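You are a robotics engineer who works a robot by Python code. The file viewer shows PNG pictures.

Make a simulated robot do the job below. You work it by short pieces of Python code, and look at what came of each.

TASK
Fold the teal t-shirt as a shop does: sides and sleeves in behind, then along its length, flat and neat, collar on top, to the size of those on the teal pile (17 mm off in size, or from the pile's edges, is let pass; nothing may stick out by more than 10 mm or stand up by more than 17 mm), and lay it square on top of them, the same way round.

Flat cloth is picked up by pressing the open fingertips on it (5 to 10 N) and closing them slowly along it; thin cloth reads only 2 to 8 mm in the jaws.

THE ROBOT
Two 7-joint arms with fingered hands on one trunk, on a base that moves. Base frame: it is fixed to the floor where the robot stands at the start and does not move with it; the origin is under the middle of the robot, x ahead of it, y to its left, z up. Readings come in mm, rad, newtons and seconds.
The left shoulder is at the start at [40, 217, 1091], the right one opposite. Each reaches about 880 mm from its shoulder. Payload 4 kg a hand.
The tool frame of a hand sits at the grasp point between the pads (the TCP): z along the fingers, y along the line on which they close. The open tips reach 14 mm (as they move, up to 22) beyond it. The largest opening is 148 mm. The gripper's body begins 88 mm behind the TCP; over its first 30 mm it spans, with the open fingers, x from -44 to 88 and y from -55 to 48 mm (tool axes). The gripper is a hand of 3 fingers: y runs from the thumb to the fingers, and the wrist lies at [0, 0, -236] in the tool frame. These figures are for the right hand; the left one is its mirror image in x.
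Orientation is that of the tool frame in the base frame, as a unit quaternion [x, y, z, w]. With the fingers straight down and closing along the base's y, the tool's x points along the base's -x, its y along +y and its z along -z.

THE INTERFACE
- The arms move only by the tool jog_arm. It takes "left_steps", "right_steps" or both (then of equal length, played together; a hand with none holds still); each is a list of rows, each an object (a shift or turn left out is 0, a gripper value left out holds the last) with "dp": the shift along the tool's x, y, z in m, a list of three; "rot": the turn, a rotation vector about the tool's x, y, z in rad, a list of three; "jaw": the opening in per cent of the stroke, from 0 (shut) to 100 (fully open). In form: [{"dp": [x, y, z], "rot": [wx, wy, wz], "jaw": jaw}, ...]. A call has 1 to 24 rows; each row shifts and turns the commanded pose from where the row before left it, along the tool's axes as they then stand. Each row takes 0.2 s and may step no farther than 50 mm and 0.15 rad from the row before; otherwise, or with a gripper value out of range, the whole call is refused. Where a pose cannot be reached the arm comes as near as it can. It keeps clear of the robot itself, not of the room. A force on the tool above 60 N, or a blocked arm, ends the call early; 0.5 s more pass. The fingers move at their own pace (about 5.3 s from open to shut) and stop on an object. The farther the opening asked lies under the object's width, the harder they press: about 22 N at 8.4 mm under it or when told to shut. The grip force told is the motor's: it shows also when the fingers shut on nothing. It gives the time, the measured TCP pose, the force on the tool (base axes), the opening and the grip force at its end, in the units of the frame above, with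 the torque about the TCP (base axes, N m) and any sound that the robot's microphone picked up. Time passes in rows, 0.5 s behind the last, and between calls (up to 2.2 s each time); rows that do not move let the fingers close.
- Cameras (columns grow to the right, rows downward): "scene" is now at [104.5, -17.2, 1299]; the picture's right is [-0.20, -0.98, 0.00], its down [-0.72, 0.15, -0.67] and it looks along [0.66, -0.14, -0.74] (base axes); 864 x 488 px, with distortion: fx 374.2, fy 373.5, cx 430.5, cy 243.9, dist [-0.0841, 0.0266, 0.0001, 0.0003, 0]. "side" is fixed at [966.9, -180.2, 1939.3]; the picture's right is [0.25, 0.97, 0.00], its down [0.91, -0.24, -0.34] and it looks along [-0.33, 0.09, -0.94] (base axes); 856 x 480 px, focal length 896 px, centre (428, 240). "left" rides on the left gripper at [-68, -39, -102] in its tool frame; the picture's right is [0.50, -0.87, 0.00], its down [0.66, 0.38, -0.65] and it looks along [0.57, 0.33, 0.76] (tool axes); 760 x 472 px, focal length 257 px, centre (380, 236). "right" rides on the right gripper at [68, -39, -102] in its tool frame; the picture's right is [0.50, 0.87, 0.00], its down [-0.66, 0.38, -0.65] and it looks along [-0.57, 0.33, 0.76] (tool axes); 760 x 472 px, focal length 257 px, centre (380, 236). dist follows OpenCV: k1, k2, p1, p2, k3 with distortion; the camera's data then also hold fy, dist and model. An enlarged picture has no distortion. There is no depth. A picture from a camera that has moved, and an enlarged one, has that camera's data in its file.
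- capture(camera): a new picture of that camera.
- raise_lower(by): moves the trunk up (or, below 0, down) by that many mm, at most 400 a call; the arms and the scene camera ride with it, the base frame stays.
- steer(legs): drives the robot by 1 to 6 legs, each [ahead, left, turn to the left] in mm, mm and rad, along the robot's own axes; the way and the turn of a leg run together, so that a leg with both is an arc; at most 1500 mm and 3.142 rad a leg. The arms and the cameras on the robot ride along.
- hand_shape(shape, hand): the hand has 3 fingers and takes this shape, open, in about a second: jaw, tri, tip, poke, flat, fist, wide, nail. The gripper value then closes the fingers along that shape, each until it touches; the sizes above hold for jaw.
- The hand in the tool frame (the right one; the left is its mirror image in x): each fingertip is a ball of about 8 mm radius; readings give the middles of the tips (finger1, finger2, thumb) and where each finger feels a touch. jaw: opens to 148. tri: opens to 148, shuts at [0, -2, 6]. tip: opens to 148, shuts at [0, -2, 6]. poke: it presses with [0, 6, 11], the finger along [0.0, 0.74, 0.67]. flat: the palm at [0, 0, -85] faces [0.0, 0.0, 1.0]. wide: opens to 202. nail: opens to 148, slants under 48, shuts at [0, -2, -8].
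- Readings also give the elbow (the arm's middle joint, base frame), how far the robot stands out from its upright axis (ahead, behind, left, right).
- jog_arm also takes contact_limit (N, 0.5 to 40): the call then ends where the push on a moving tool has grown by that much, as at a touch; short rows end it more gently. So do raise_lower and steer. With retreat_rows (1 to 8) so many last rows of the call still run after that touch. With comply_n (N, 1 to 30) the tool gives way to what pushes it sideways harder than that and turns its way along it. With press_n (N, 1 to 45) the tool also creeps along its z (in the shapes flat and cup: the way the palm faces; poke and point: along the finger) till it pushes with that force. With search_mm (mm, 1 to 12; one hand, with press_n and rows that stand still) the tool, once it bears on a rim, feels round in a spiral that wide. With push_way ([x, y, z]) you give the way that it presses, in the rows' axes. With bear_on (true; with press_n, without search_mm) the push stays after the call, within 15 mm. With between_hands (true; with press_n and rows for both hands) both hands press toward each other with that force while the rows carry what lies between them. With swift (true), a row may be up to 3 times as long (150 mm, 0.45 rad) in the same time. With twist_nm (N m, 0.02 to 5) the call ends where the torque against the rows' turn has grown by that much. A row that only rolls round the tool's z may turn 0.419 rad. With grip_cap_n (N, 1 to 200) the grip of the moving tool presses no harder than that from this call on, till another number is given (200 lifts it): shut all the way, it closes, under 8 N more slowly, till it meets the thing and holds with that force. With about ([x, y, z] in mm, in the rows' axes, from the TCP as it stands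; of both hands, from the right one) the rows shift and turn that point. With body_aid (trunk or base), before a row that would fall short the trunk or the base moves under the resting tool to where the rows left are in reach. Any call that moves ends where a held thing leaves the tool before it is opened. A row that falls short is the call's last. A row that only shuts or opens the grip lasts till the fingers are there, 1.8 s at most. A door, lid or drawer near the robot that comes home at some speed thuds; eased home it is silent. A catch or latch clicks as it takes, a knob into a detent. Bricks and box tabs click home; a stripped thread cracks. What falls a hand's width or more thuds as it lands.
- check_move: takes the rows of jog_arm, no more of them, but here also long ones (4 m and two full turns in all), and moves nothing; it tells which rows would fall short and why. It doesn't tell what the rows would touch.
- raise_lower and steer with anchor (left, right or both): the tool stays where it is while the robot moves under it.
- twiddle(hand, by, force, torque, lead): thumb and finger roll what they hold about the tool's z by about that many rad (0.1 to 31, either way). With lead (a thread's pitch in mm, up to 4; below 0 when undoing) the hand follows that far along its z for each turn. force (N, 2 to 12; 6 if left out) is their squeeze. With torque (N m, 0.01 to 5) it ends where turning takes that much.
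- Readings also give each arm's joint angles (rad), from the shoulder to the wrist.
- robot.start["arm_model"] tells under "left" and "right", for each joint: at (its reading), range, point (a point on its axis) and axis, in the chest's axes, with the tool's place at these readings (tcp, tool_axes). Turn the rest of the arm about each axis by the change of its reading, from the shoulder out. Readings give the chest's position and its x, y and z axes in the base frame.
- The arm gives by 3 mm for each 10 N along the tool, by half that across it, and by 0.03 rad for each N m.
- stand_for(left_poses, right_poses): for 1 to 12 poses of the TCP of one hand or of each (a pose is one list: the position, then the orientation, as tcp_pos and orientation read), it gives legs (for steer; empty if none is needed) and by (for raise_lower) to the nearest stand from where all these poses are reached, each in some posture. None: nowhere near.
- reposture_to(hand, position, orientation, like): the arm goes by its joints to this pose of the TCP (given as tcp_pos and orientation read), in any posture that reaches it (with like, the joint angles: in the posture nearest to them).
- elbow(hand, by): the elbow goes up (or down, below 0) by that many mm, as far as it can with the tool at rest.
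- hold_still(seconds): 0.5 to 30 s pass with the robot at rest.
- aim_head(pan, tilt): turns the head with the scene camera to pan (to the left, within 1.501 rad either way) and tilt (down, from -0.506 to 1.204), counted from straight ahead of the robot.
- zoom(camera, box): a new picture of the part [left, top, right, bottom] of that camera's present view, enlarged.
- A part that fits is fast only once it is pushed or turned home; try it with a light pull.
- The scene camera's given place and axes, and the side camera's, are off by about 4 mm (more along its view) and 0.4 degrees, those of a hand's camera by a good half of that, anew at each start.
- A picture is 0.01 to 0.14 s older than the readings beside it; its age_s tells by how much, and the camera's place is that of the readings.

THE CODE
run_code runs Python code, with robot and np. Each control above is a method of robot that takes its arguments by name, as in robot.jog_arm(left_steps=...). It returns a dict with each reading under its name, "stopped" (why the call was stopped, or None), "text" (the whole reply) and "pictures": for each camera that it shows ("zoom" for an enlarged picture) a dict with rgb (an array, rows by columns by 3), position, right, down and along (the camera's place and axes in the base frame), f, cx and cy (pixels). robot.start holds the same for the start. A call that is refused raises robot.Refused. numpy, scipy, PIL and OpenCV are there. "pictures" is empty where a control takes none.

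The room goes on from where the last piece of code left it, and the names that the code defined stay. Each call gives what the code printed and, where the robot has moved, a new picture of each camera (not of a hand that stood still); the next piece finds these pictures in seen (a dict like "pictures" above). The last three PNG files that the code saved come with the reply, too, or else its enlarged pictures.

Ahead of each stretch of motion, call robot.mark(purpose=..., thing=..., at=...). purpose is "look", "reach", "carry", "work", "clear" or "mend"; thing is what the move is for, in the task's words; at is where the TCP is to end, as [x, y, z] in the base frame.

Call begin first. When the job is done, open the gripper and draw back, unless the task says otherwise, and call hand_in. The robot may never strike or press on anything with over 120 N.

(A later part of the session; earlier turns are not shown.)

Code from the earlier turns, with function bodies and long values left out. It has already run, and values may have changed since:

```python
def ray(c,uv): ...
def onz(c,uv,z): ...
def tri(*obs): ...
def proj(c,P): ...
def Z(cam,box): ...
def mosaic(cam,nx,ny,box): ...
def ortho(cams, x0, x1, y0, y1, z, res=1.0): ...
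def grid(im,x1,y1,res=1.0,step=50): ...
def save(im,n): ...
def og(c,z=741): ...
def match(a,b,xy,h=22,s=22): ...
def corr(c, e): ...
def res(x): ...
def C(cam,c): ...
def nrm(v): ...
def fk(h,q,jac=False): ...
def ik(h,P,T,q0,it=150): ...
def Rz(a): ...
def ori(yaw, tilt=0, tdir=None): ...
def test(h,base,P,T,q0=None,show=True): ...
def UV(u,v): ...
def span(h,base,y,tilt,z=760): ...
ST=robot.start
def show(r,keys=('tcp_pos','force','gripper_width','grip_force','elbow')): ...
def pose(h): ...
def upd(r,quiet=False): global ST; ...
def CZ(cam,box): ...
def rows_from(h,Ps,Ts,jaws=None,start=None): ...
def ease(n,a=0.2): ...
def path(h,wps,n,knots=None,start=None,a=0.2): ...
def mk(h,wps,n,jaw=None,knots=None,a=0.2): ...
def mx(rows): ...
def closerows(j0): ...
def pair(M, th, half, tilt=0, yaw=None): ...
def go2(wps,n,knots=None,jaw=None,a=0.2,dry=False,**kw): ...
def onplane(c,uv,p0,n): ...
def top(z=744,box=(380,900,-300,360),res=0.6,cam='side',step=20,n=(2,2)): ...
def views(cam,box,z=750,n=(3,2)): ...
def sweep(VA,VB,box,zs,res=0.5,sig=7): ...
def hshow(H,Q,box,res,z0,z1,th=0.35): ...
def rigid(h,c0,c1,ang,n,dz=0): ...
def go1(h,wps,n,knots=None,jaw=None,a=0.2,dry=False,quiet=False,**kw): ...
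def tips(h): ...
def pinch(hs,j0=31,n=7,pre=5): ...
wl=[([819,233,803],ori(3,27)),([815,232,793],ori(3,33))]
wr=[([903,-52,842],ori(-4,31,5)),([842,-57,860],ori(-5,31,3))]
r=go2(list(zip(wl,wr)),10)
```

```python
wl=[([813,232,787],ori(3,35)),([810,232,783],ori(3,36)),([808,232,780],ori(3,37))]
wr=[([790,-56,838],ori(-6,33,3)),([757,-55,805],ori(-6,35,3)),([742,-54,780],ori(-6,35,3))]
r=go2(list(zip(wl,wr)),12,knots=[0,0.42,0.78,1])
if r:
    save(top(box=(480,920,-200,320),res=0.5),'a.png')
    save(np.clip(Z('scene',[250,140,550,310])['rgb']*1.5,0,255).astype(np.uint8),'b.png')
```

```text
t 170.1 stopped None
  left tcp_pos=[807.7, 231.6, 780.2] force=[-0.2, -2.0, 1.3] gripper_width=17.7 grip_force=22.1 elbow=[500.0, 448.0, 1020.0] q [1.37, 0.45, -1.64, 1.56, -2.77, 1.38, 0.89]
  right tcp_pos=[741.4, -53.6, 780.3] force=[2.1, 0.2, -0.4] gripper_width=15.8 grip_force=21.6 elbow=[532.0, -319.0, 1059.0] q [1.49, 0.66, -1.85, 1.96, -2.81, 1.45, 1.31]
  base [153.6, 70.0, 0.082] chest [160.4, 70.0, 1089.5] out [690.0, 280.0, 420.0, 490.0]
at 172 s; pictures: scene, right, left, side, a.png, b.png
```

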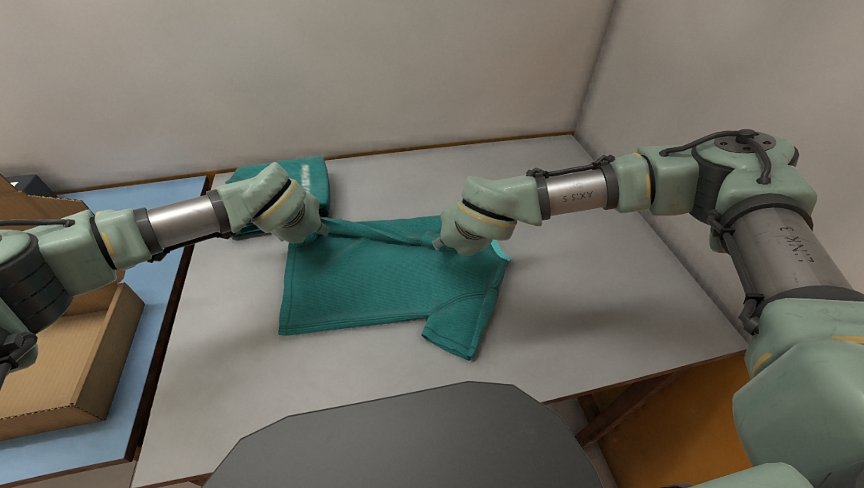

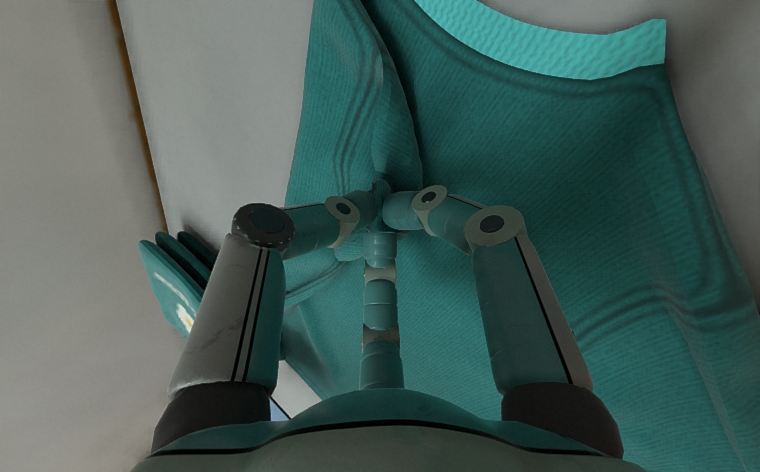

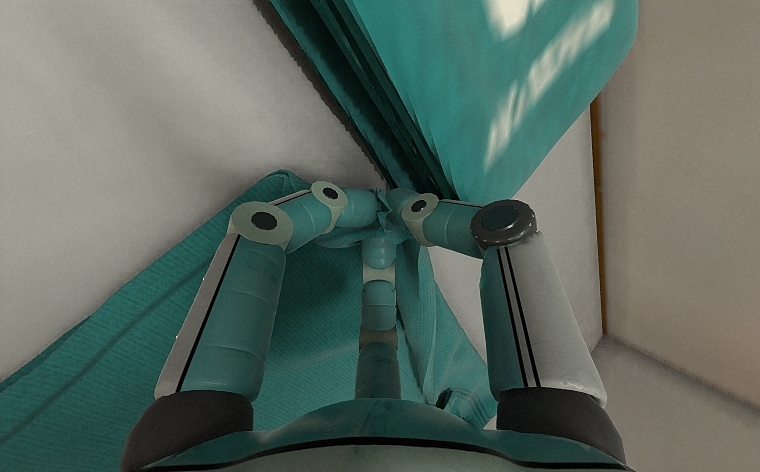

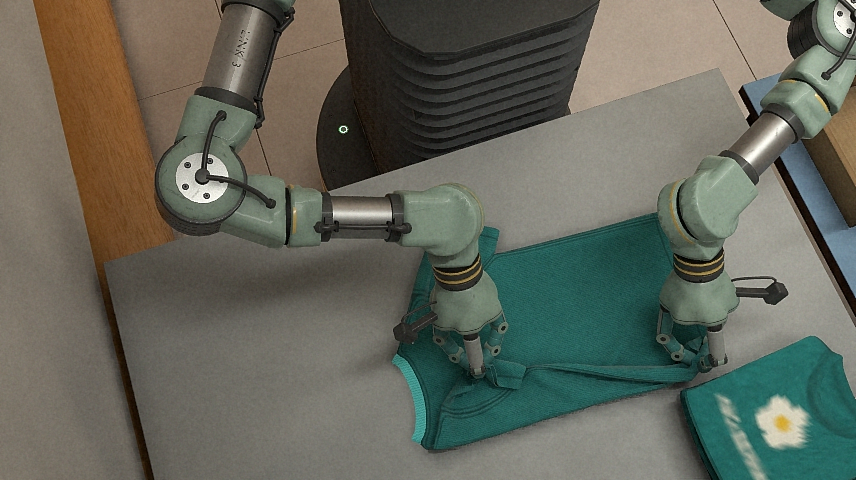

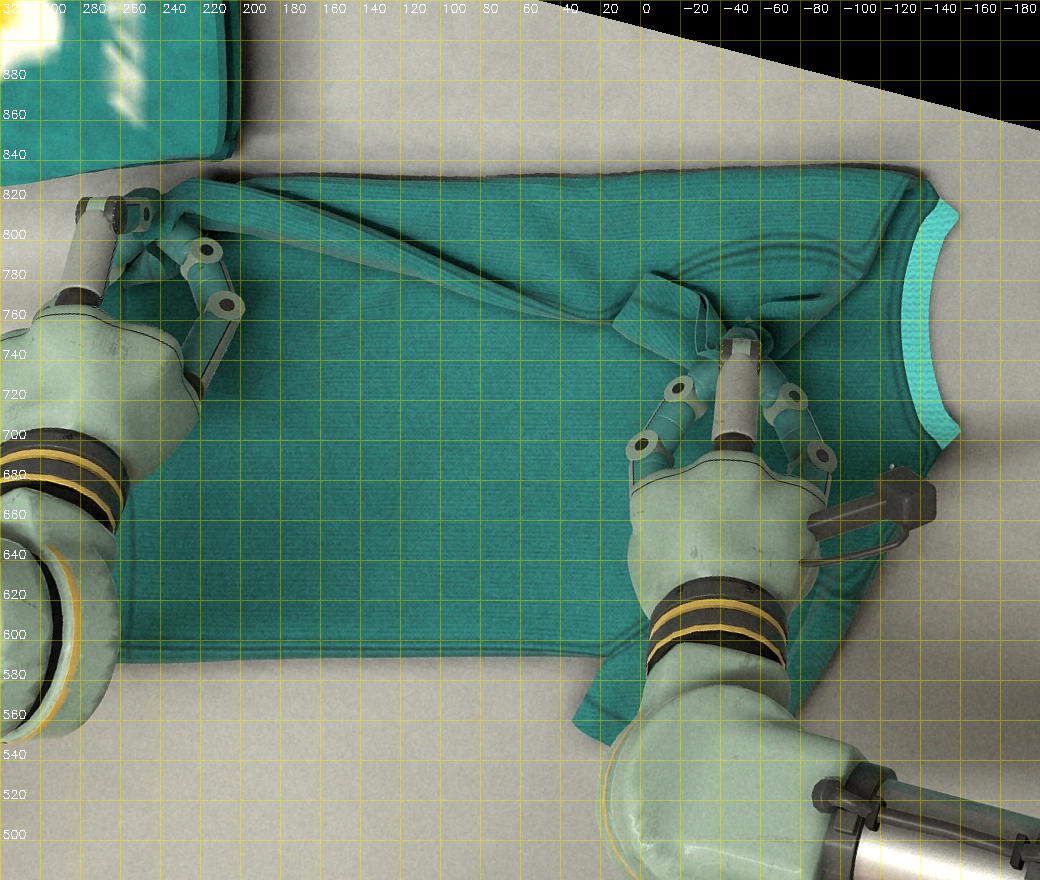

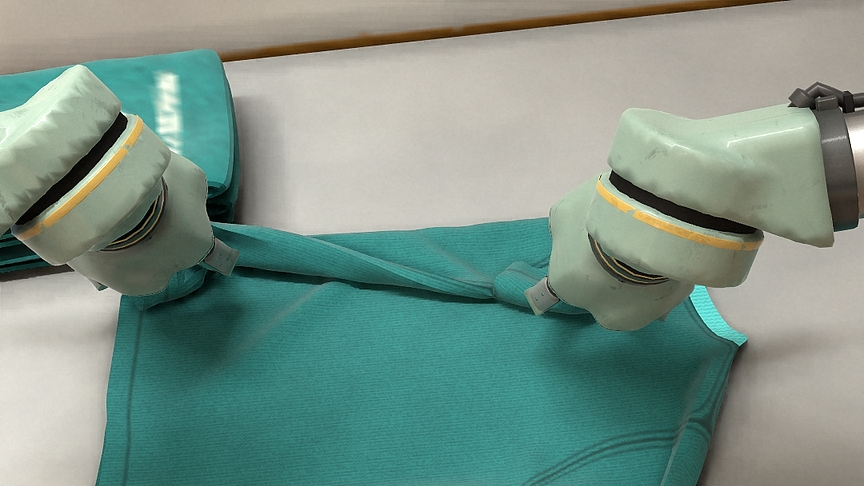

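```python
robot.mark(purpose='clear',thing='teal t-shirt',at=[700,-54,785])
wl=[([794,232,779],ori(3,30))];wr=[([730,-54,778],ori(-6,28,3))]
r=go2(list(zip(wl,wr)),6,jaw=28)
if r:
    save(top(box=(480,920,-200,320),res=0.5),'a.png')
    save(np.clip(Z('left',[230,90,560,330])['rgb']*1.4,0,255).astype(np.uint8),'b.png')
    save(np.clip(Z('right',[230,60,560,330])['rgb']*1.6,0,255).astype(np.uint8),'c.png')
```

```text
t 173.8 stopped None
  left tcp_pos=[794.1, 232.1, 778.8] force=[-0.1, -1.2, 1.0] gripper_width=42.5 grip_force=0.0 elbow=[503.0, 445.0, 1029.0] q [1.4, 0.44, -1.63, 1.54, -2.64, 1.43, 0.8]
  right tcp_pos=[730.4, -53.8, 778.2] force=[1.5, 0.0, -0.4] gripper_width=42.5 grip_force=0.0 elbow=[534.0, -316.0, 1066.0] q [1.52, 0.65, -1.84, 1.92, -2.65, 1.46, 1.22]
  base [153.6, 70.0, 0.082] chest [160.5, 70.1, 1089.4] out [690.0, 280.0, 410.0, 480.0]
at 174 s; pictures: scene, right, left, side, a.png, b.png, c.png
```

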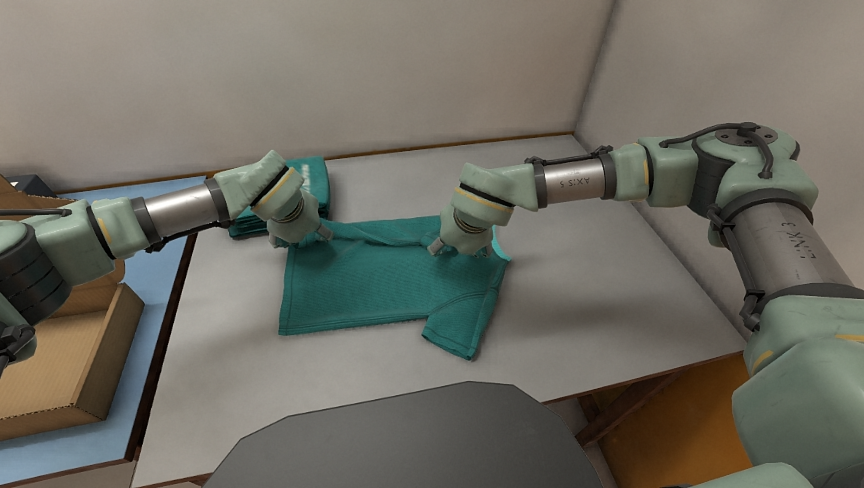

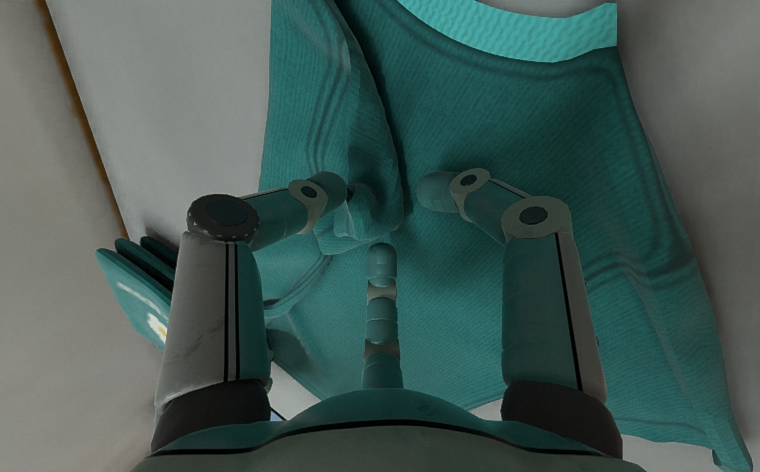

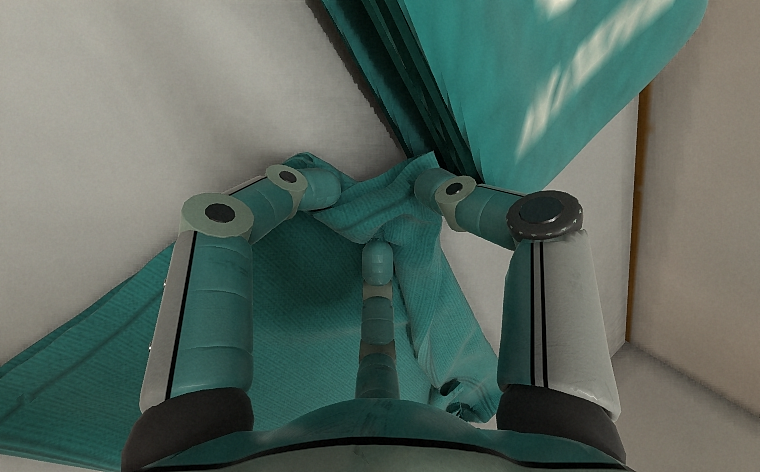

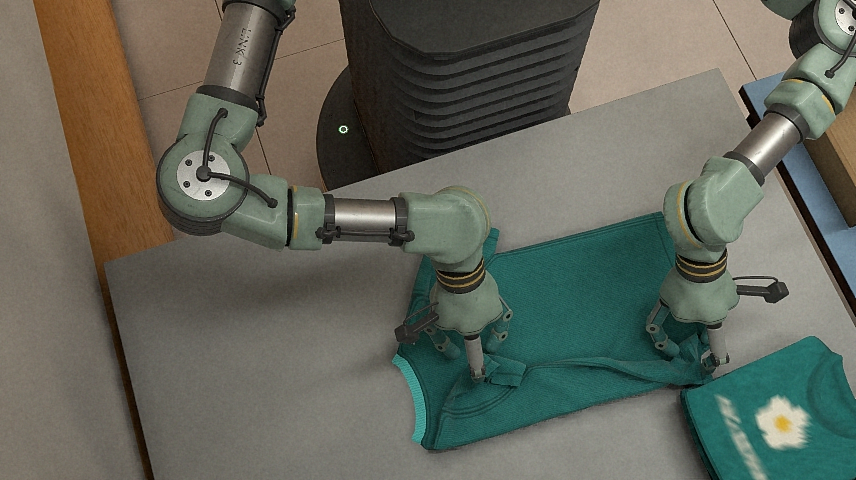

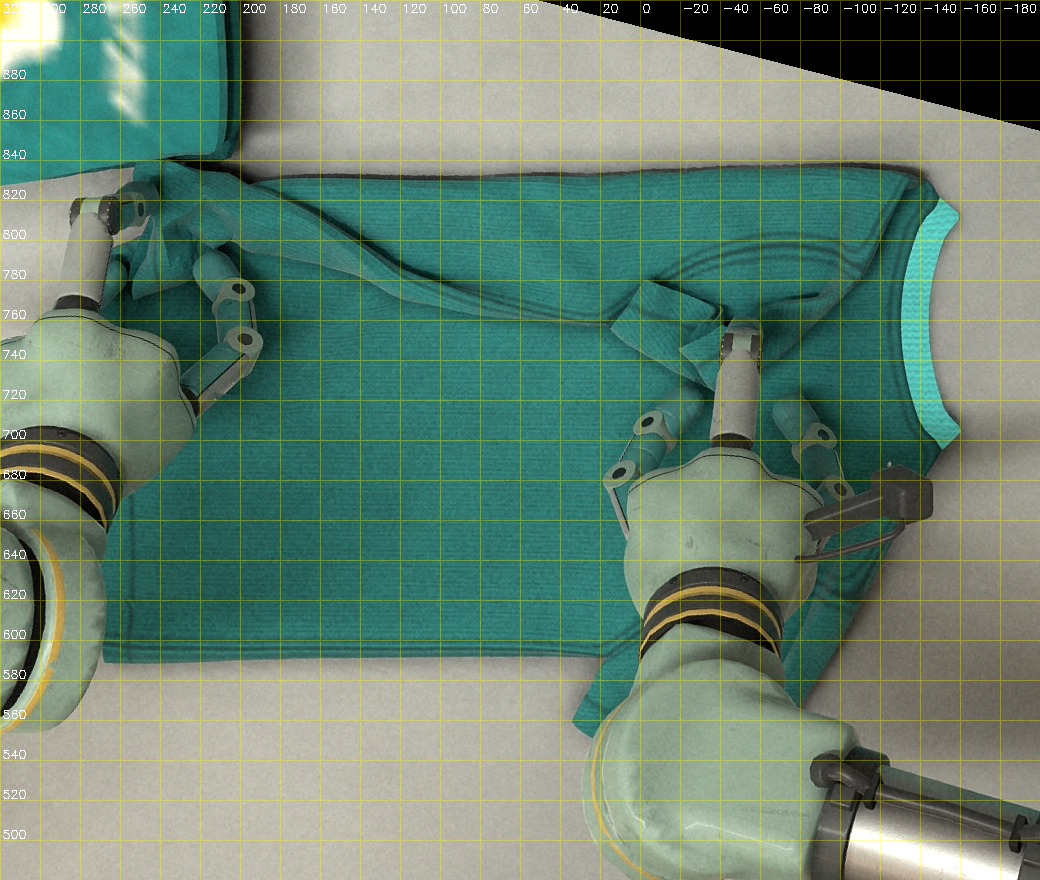

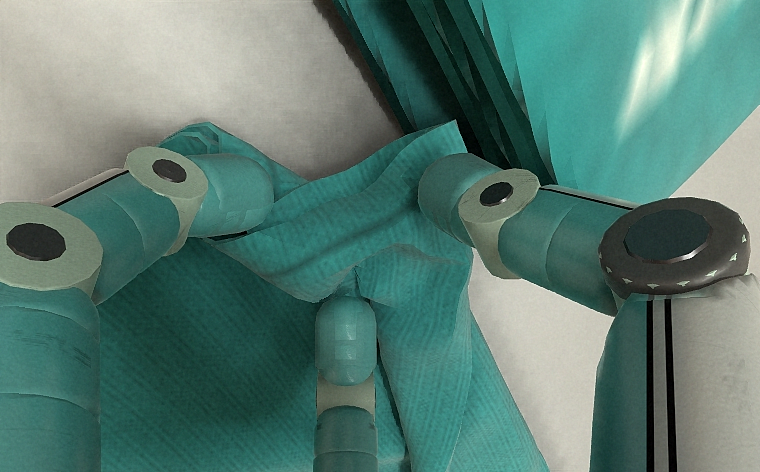

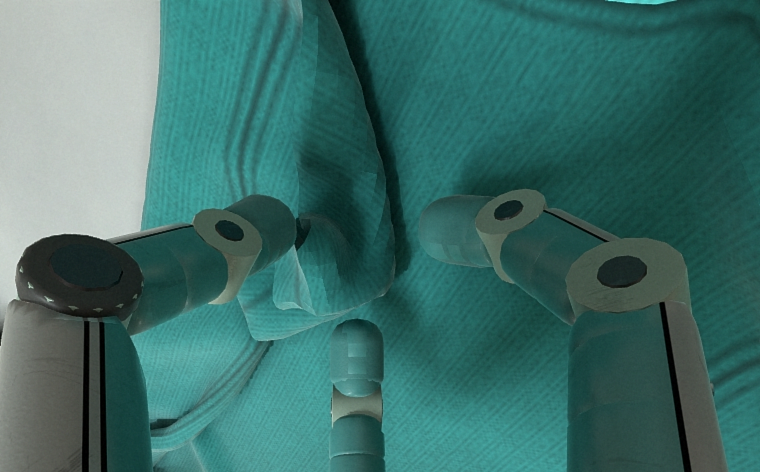

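```python
wl=[([780,234,795],ori(3,22)),([735,250,850],ori(3,8))];wr=[([716,-56,790],ori(-6,22,3)),([670,-75,850],ori(-3,8,3))]
r=go2(list(zip(wl,wr)),8)
if r:
    save(top(box=(640,900,-200,320),res=0.4),'a.png')
    save(np.clip(Z('left',[340,60,640,290])['rgb']*1.4,0,255).astype(np.uint8),'b.png')
    save(np.clip(Z('scene',[270,190,530,300])['rgb']*1.6,0,255).astype(np.uint8),'c.png')
```

```text
t 175.8 stopped None
  left tcp_pos=[735.1, 249.9, 850.2] force=[0.3, 0.4, 0.4] gripper_width=42.5 grip_force=0.0 elbow=[506.0, 452.0, 1097.0] q [1.6, 0.46, -1.62, 1.47, -2.2, 1.74, 0.44]
  right tcp_pos=[670.1, -75.5, 849.9] force=[0.2, -0.2, -1.2] gripper_width=42.5 grip_force=0.0 elbow=[524.0, -332.0, 1125.0] q [1.71, 0.7, -1.78, 1.92, -2.15, 1.65, 0.86]
  base [153.6, 70.0, 0.082] chest [160.5, 70.1, 1089.4] out [660.0, 280.0, 420.0, 500.0]
at 176 s; pictures: scene, right, left, side, a.png, b.png, c.png
```

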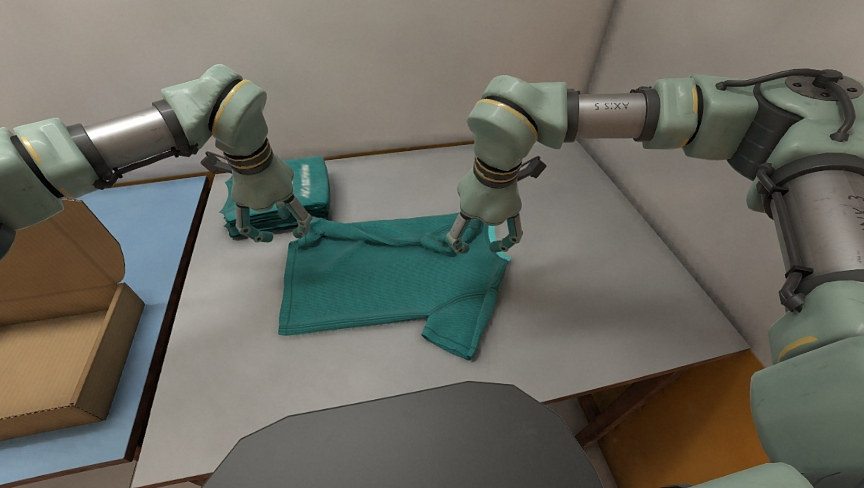

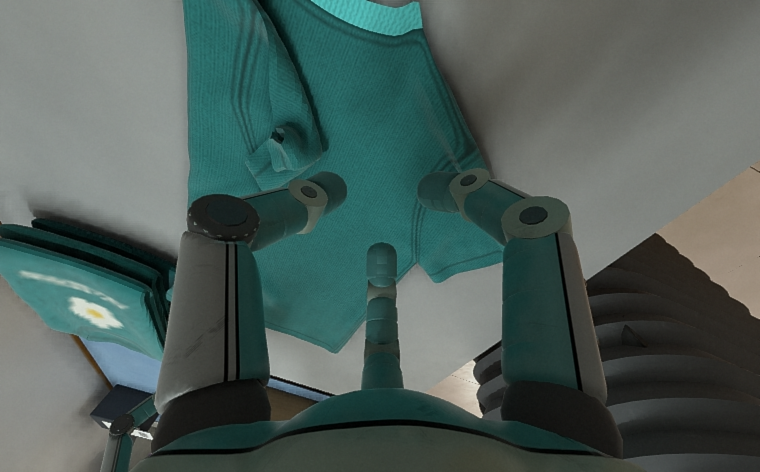

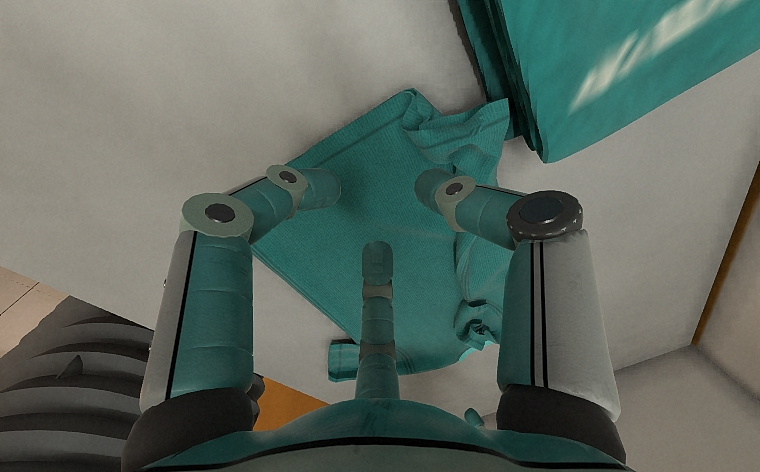

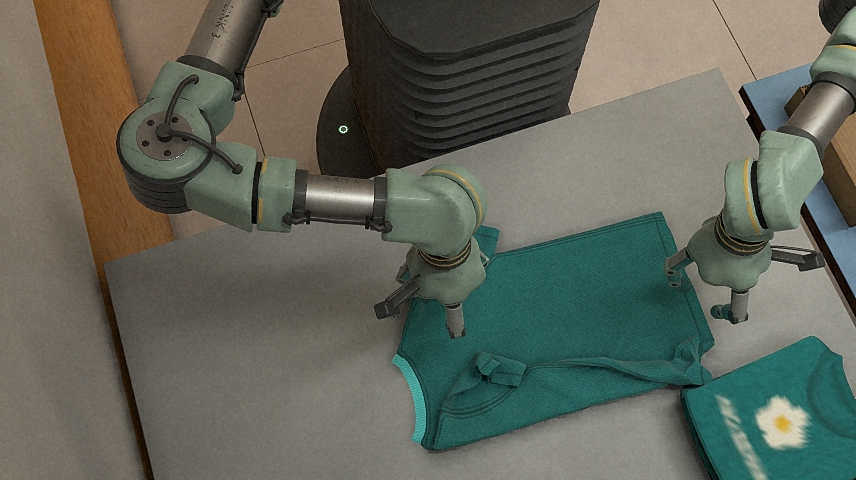

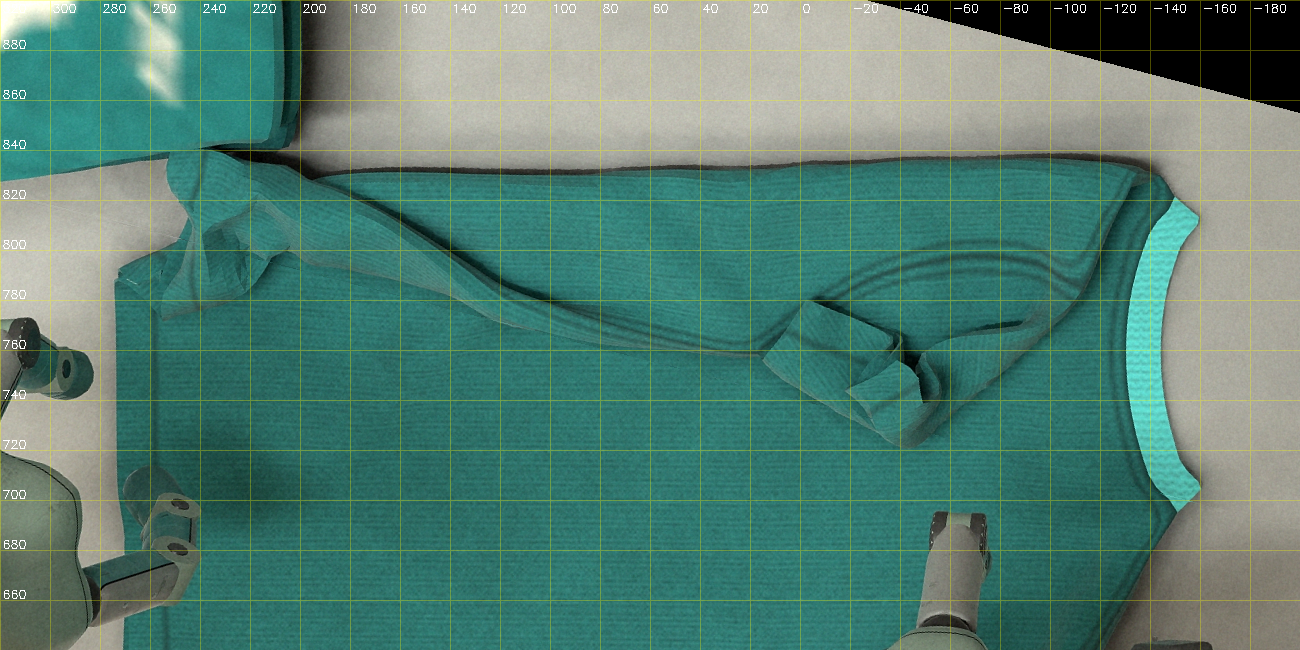

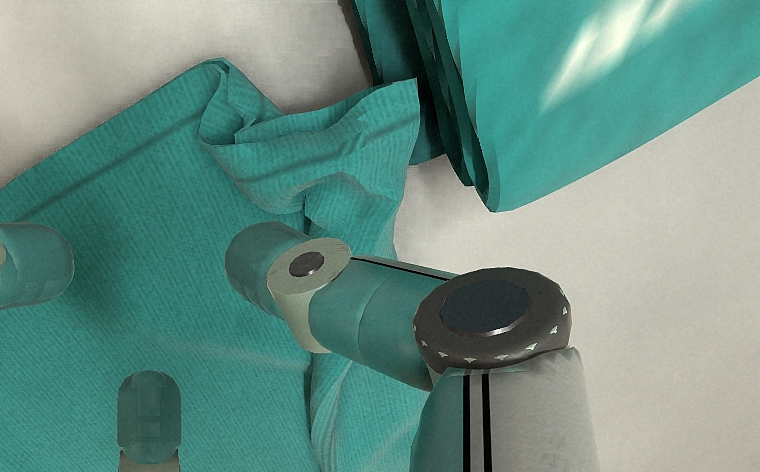

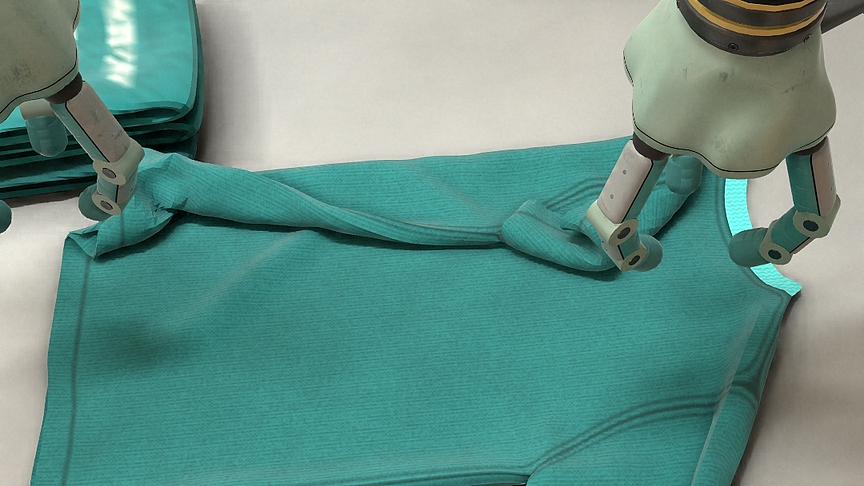

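```python
bx=(690,860,-170,300)
VA=views('side',bx,n=(3,2));VB=views('scene',bx,n=(3,2))
H,Q=sweep(VA,VB,bx,np.arange(738,790,1.0),res=0.4,sig=6)
save(hshow(H,Q,bx,0.4,740,785),'a.png')
zr=CZ('right',[200,70,380,210]);save(np.clip(zr['rgb']*1.8,0,255).astype(np.uint8),'b.png')
zl=CZ('left',[430,280,530,370]);save(np.clip(zl['rgb']*1.6,0,255).astype(np.uint8),'c.png')
```

```text
at 176 s; pictures: a.png, b.png, c.png
```

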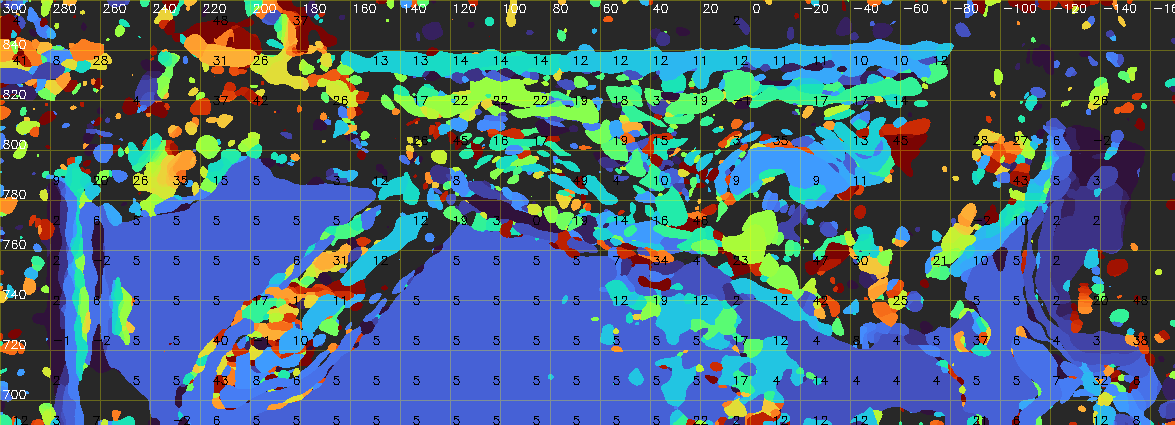

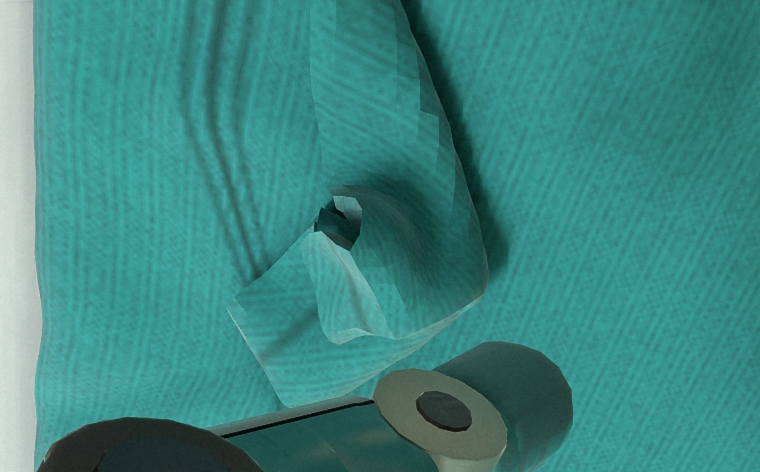

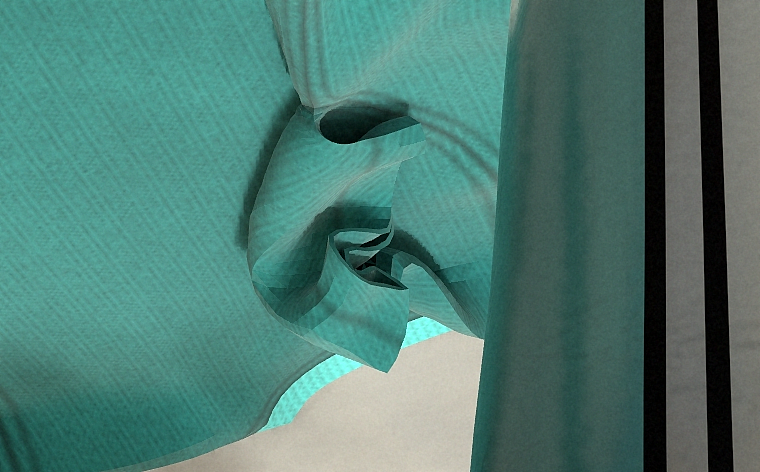

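```python
import inspect
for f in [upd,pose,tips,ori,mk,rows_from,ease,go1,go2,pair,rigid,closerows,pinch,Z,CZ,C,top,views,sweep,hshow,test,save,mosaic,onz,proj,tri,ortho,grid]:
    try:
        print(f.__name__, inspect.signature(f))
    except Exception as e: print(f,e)
im=top(z=748,box=(440,1060,-260,460),res=0.7)
print(type(im))
```

```text
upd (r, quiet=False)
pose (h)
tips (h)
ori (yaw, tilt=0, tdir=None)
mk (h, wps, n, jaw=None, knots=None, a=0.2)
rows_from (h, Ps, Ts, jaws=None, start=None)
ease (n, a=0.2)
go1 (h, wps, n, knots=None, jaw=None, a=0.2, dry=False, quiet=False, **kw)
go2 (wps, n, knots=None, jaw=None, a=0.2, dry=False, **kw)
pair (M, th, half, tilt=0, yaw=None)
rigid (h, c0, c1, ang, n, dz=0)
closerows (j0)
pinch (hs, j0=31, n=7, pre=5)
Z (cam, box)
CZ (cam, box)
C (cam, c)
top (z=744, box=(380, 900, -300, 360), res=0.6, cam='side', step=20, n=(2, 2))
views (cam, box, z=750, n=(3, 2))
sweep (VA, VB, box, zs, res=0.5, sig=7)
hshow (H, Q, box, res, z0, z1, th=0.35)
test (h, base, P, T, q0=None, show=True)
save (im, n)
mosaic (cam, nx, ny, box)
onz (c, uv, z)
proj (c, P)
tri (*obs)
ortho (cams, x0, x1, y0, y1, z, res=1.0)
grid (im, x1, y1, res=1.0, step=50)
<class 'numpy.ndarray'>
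at 176 s; pictures: 447_zoom.png, 448_zoom.png, 449_zoom.png
```

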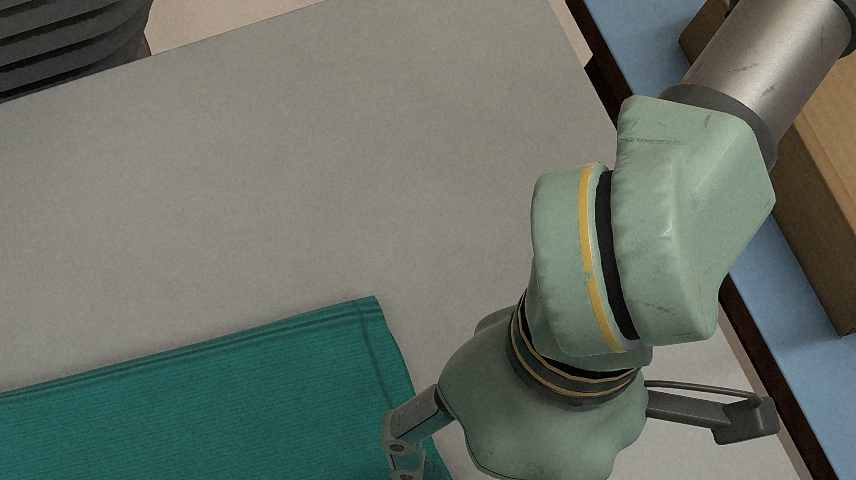

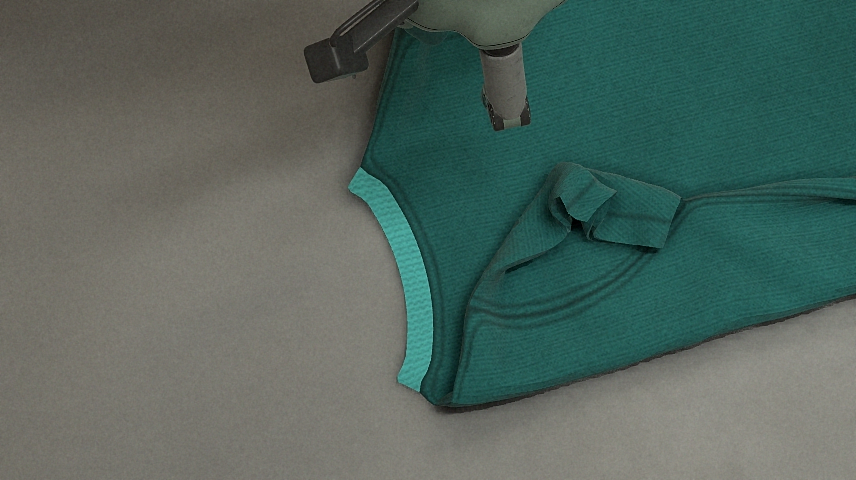

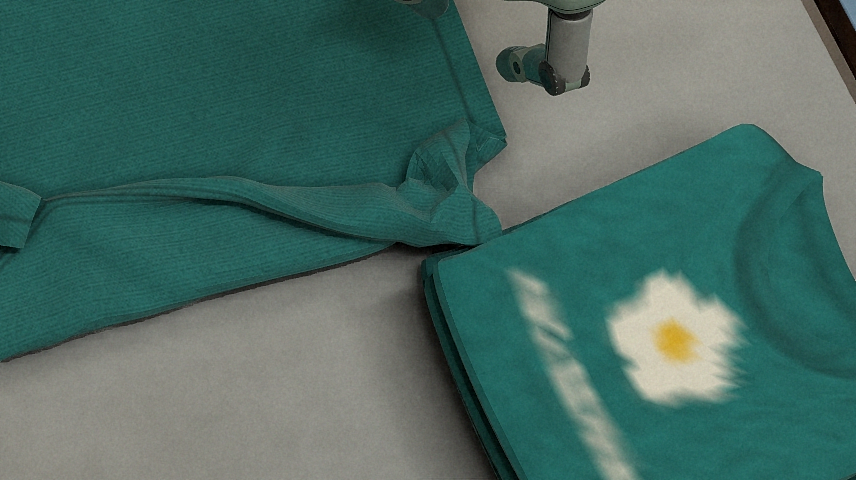

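```python
save(im,'top.png')
c=robot.capture(camera='scene')
save(c['pictures']['scene']['rgb'],'scene.png')
print(ST.keys())
```

```text
dict_keys(['stopped', 'text', 'time_s', 'left_tcp_pos', 'left_orientation', 'left_force', 'left_torque', 'left_gripper_width', 'left_grip_force', 'left_shape', 'left_fingertips', 'left_joint angles', 'left_elbow', 'right_tcp_pos', 'right_orientation', 'right_force', 'right_torque', 'right_gripper_width', 'right_grip_force', 'right_shape', 'right_fingertips', 'right_joint angles', 'right_elbow', "left joints allow a turn about the tool's z of", "right joints allow a turn about the tool's z of", 'trunk travel left (down, up)', 'robot x, y, heading', 'stands out', 'chest position', 'chest axes', 'head pan, tilt', 'pictures'])
at 176 s; pictures: top.png, scene.png
```

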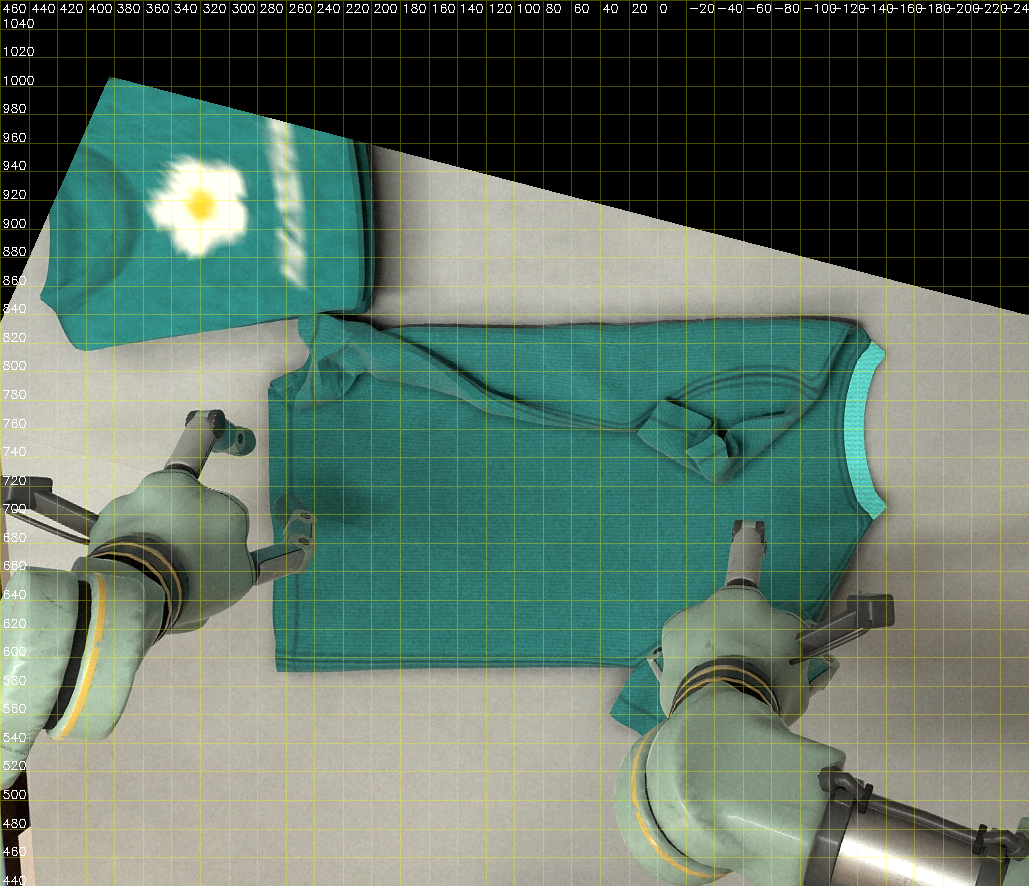

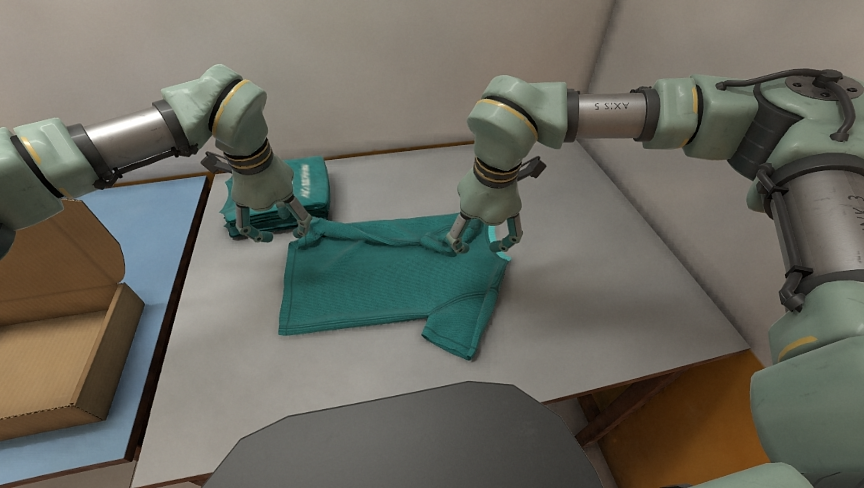

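```python
def zat(cam,P,half=45,name=None):
    c0=C(cam,robot.capture(camera=cam)['pictures'][cam])
    P=np.array(P,float)
    uv=proj(c0,[P])[0];d=np.linalg.norm(P-np.array(c0['position']))
    r=c0['f']*half/d;h,w=c0['rgb'].shape[:2]
    a=w/h
    b=[uv[0]-r*a,uv[1]-r,uv[0]+r*a,uv[1]+r]
    dx=max(0,-b[0])-max(0,b[2]-w);dy=max(0,-b[1])-max(0,b[3]-h)
    b=[b[0]+dx,b[1]+dy,b[2]+dx,b[3]+dy]
    c=CZ(cam,[int(round(v)) for v in b])
    if name:
        save(np.clip(c['rgb'].astype(float)*1.5,0,255).astype(np.uint8),name)
    return c
a=zat('side',(750,-30,760),60,'a.png');b=zat('right',(750,-30,760),60,'b.png');c=zat('scene',(750,-30,760),60,'c.png')
```

```text
at 176 s; pictures: a.png, b.png, c.png
```

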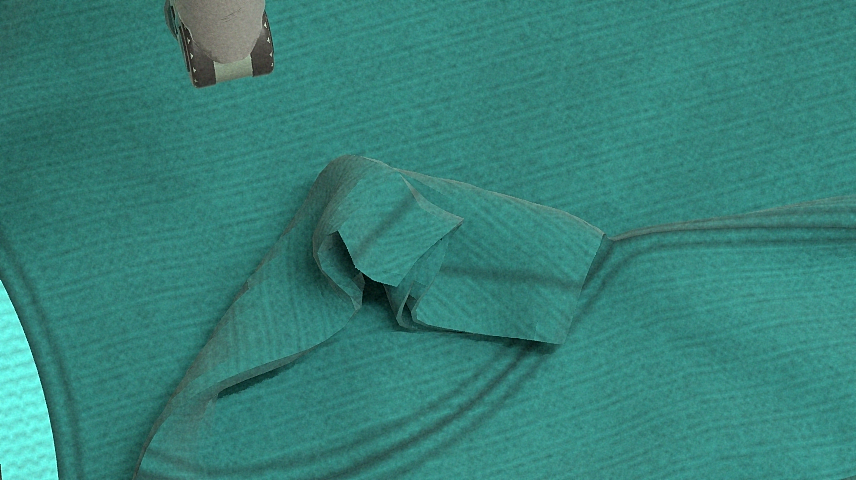

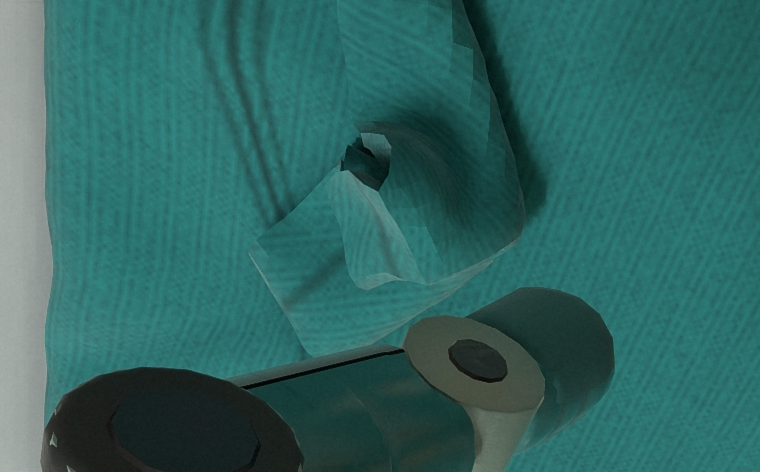

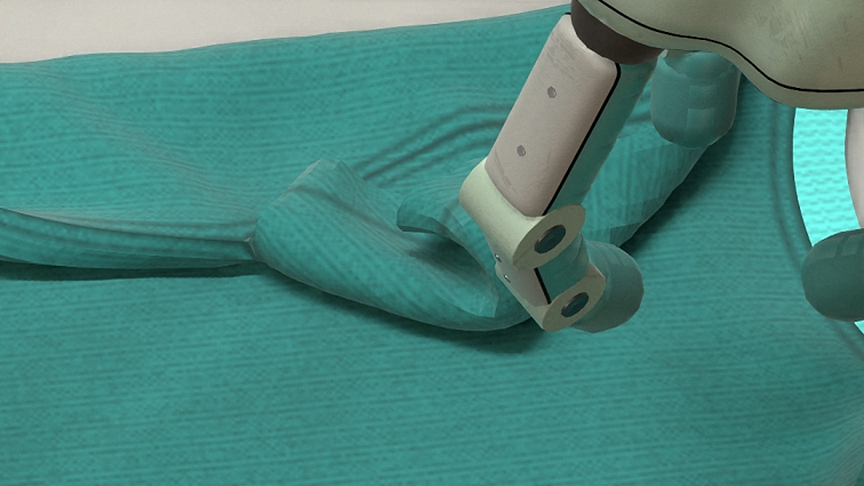

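```python
a=zat('side',(800,220,760),65,'a.png');b=zat('left',(800,225,760),65,'b.png');c=zat('scene',(800,220,760),65,'c.png')
print(ST['right_fingertips'],ST['left_fingertips'])
```

```text
[[24.4, 13.9, 5.9], [-24.4, 15.1, 5.7], [0.0, -29.1, 6.1]] [[-25.0, 14.9, 5.8], [23.9, 14.0, 5.9], [-0.4, -29.2, 6.4]]
at 176 s; pictures: a.png, b.png, c.png
```

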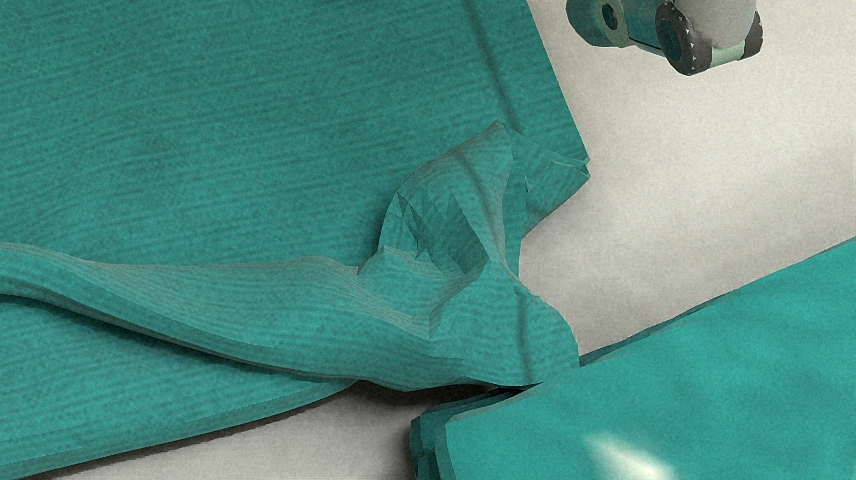

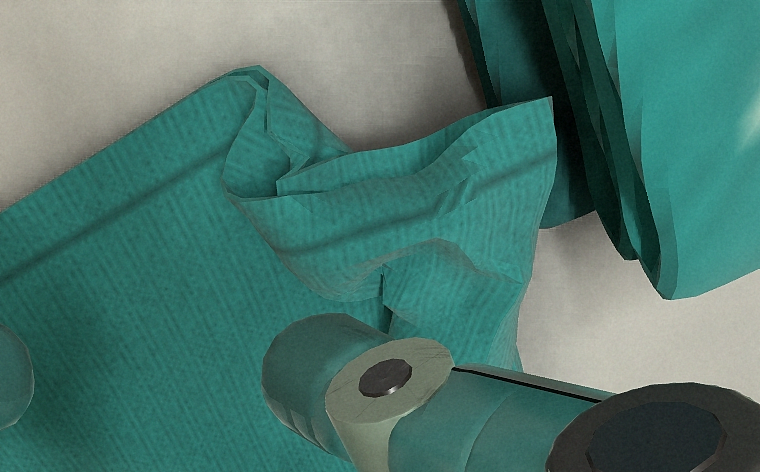

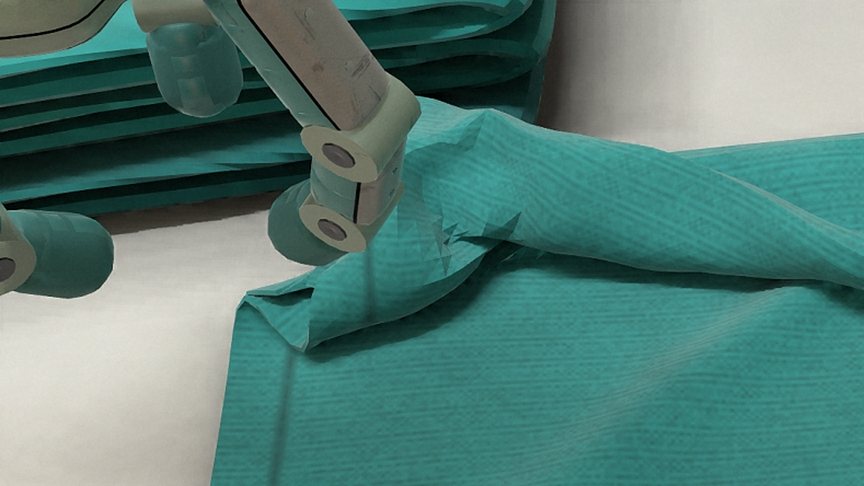

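```python
a=zat('side',(750,-30,760),60);b=zat('right',(750,-30,760),60);c=zat('scene',(750,-30,760),60)
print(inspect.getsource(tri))
for nm,obs in dict(
 tipA=[(a,(462,218)),(c,(399,212))],
 tipA2=[(a,(462,218)),(b,(360,288))],
 Lw=[(a,(560,343)),(b,(249,251))],
 Lw2=[(a,(560,343)),(c,(325,159))],
 U=[(a,(338,232)),(b,(388,140))],
 U2=[(a,(338,232)),(b,(355,124))],
 mid=[(a,(390,287)),(b,(345,172))],
 mid2=[(a,(390,287)),(b,(380,190))],
 pit=[(a,(604,236)),(c,(252,245))],
 apex=[(a,(345,157)),(b,(522,235))],
).items(): print(nm,tri(*obs))
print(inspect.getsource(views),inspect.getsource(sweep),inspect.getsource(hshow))
```

```text
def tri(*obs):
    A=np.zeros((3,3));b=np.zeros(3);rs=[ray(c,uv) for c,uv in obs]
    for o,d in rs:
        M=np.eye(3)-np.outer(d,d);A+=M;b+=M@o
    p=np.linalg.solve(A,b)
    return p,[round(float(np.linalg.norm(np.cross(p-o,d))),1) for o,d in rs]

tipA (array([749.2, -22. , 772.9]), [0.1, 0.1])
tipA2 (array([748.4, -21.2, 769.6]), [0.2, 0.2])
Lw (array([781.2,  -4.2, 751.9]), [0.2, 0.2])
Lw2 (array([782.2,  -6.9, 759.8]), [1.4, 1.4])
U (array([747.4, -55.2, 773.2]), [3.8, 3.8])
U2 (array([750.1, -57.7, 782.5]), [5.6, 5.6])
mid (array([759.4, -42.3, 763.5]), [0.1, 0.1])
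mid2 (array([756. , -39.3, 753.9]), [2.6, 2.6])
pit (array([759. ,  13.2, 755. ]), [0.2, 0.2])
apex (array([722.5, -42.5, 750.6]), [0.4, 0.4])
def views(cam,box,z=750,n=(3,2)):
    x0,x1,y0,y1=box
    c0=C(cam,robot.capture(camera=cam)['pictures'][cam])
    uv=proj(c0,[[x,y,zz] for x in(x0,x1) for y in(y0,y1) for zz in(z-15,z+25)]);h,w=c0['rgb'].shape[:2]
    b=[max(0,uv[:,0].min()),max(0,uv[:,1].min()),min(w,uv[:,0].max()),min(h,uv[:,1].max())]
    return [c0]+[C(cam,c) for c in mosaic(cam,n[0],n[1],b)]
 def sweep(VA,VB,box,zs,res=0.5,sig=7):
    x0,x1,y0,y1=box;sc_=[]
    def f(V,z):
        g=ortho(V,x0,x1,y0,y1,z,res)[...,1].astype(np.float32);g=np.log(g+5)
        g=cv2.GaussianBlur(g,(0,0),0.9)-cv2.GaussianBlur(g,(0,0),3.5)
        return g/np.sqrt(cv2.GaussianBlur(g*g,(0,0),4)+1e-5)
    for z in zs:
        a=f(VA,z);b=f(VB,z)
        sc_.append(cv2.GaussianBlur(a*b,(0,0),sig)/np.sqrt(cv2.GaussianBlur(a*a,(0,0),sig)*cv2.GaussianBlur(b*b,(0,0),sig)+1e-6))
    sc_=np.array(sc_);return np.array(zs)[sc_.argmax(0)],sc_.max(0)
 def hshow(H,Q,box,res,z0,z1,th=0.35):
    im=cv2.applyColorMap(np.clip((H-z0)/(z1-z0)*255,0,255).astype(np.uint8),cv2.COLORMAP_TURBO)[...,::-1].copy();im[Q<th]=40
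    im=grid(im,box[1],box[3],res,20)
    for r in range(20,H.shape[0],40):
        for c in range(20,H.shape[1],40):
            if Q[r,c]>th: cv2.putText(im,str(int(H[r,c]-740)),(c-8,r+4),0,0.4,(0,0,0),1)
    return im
at 176 s; pictures: 464_zoom.png, 466_zoom.png, 468_zoom.png
```

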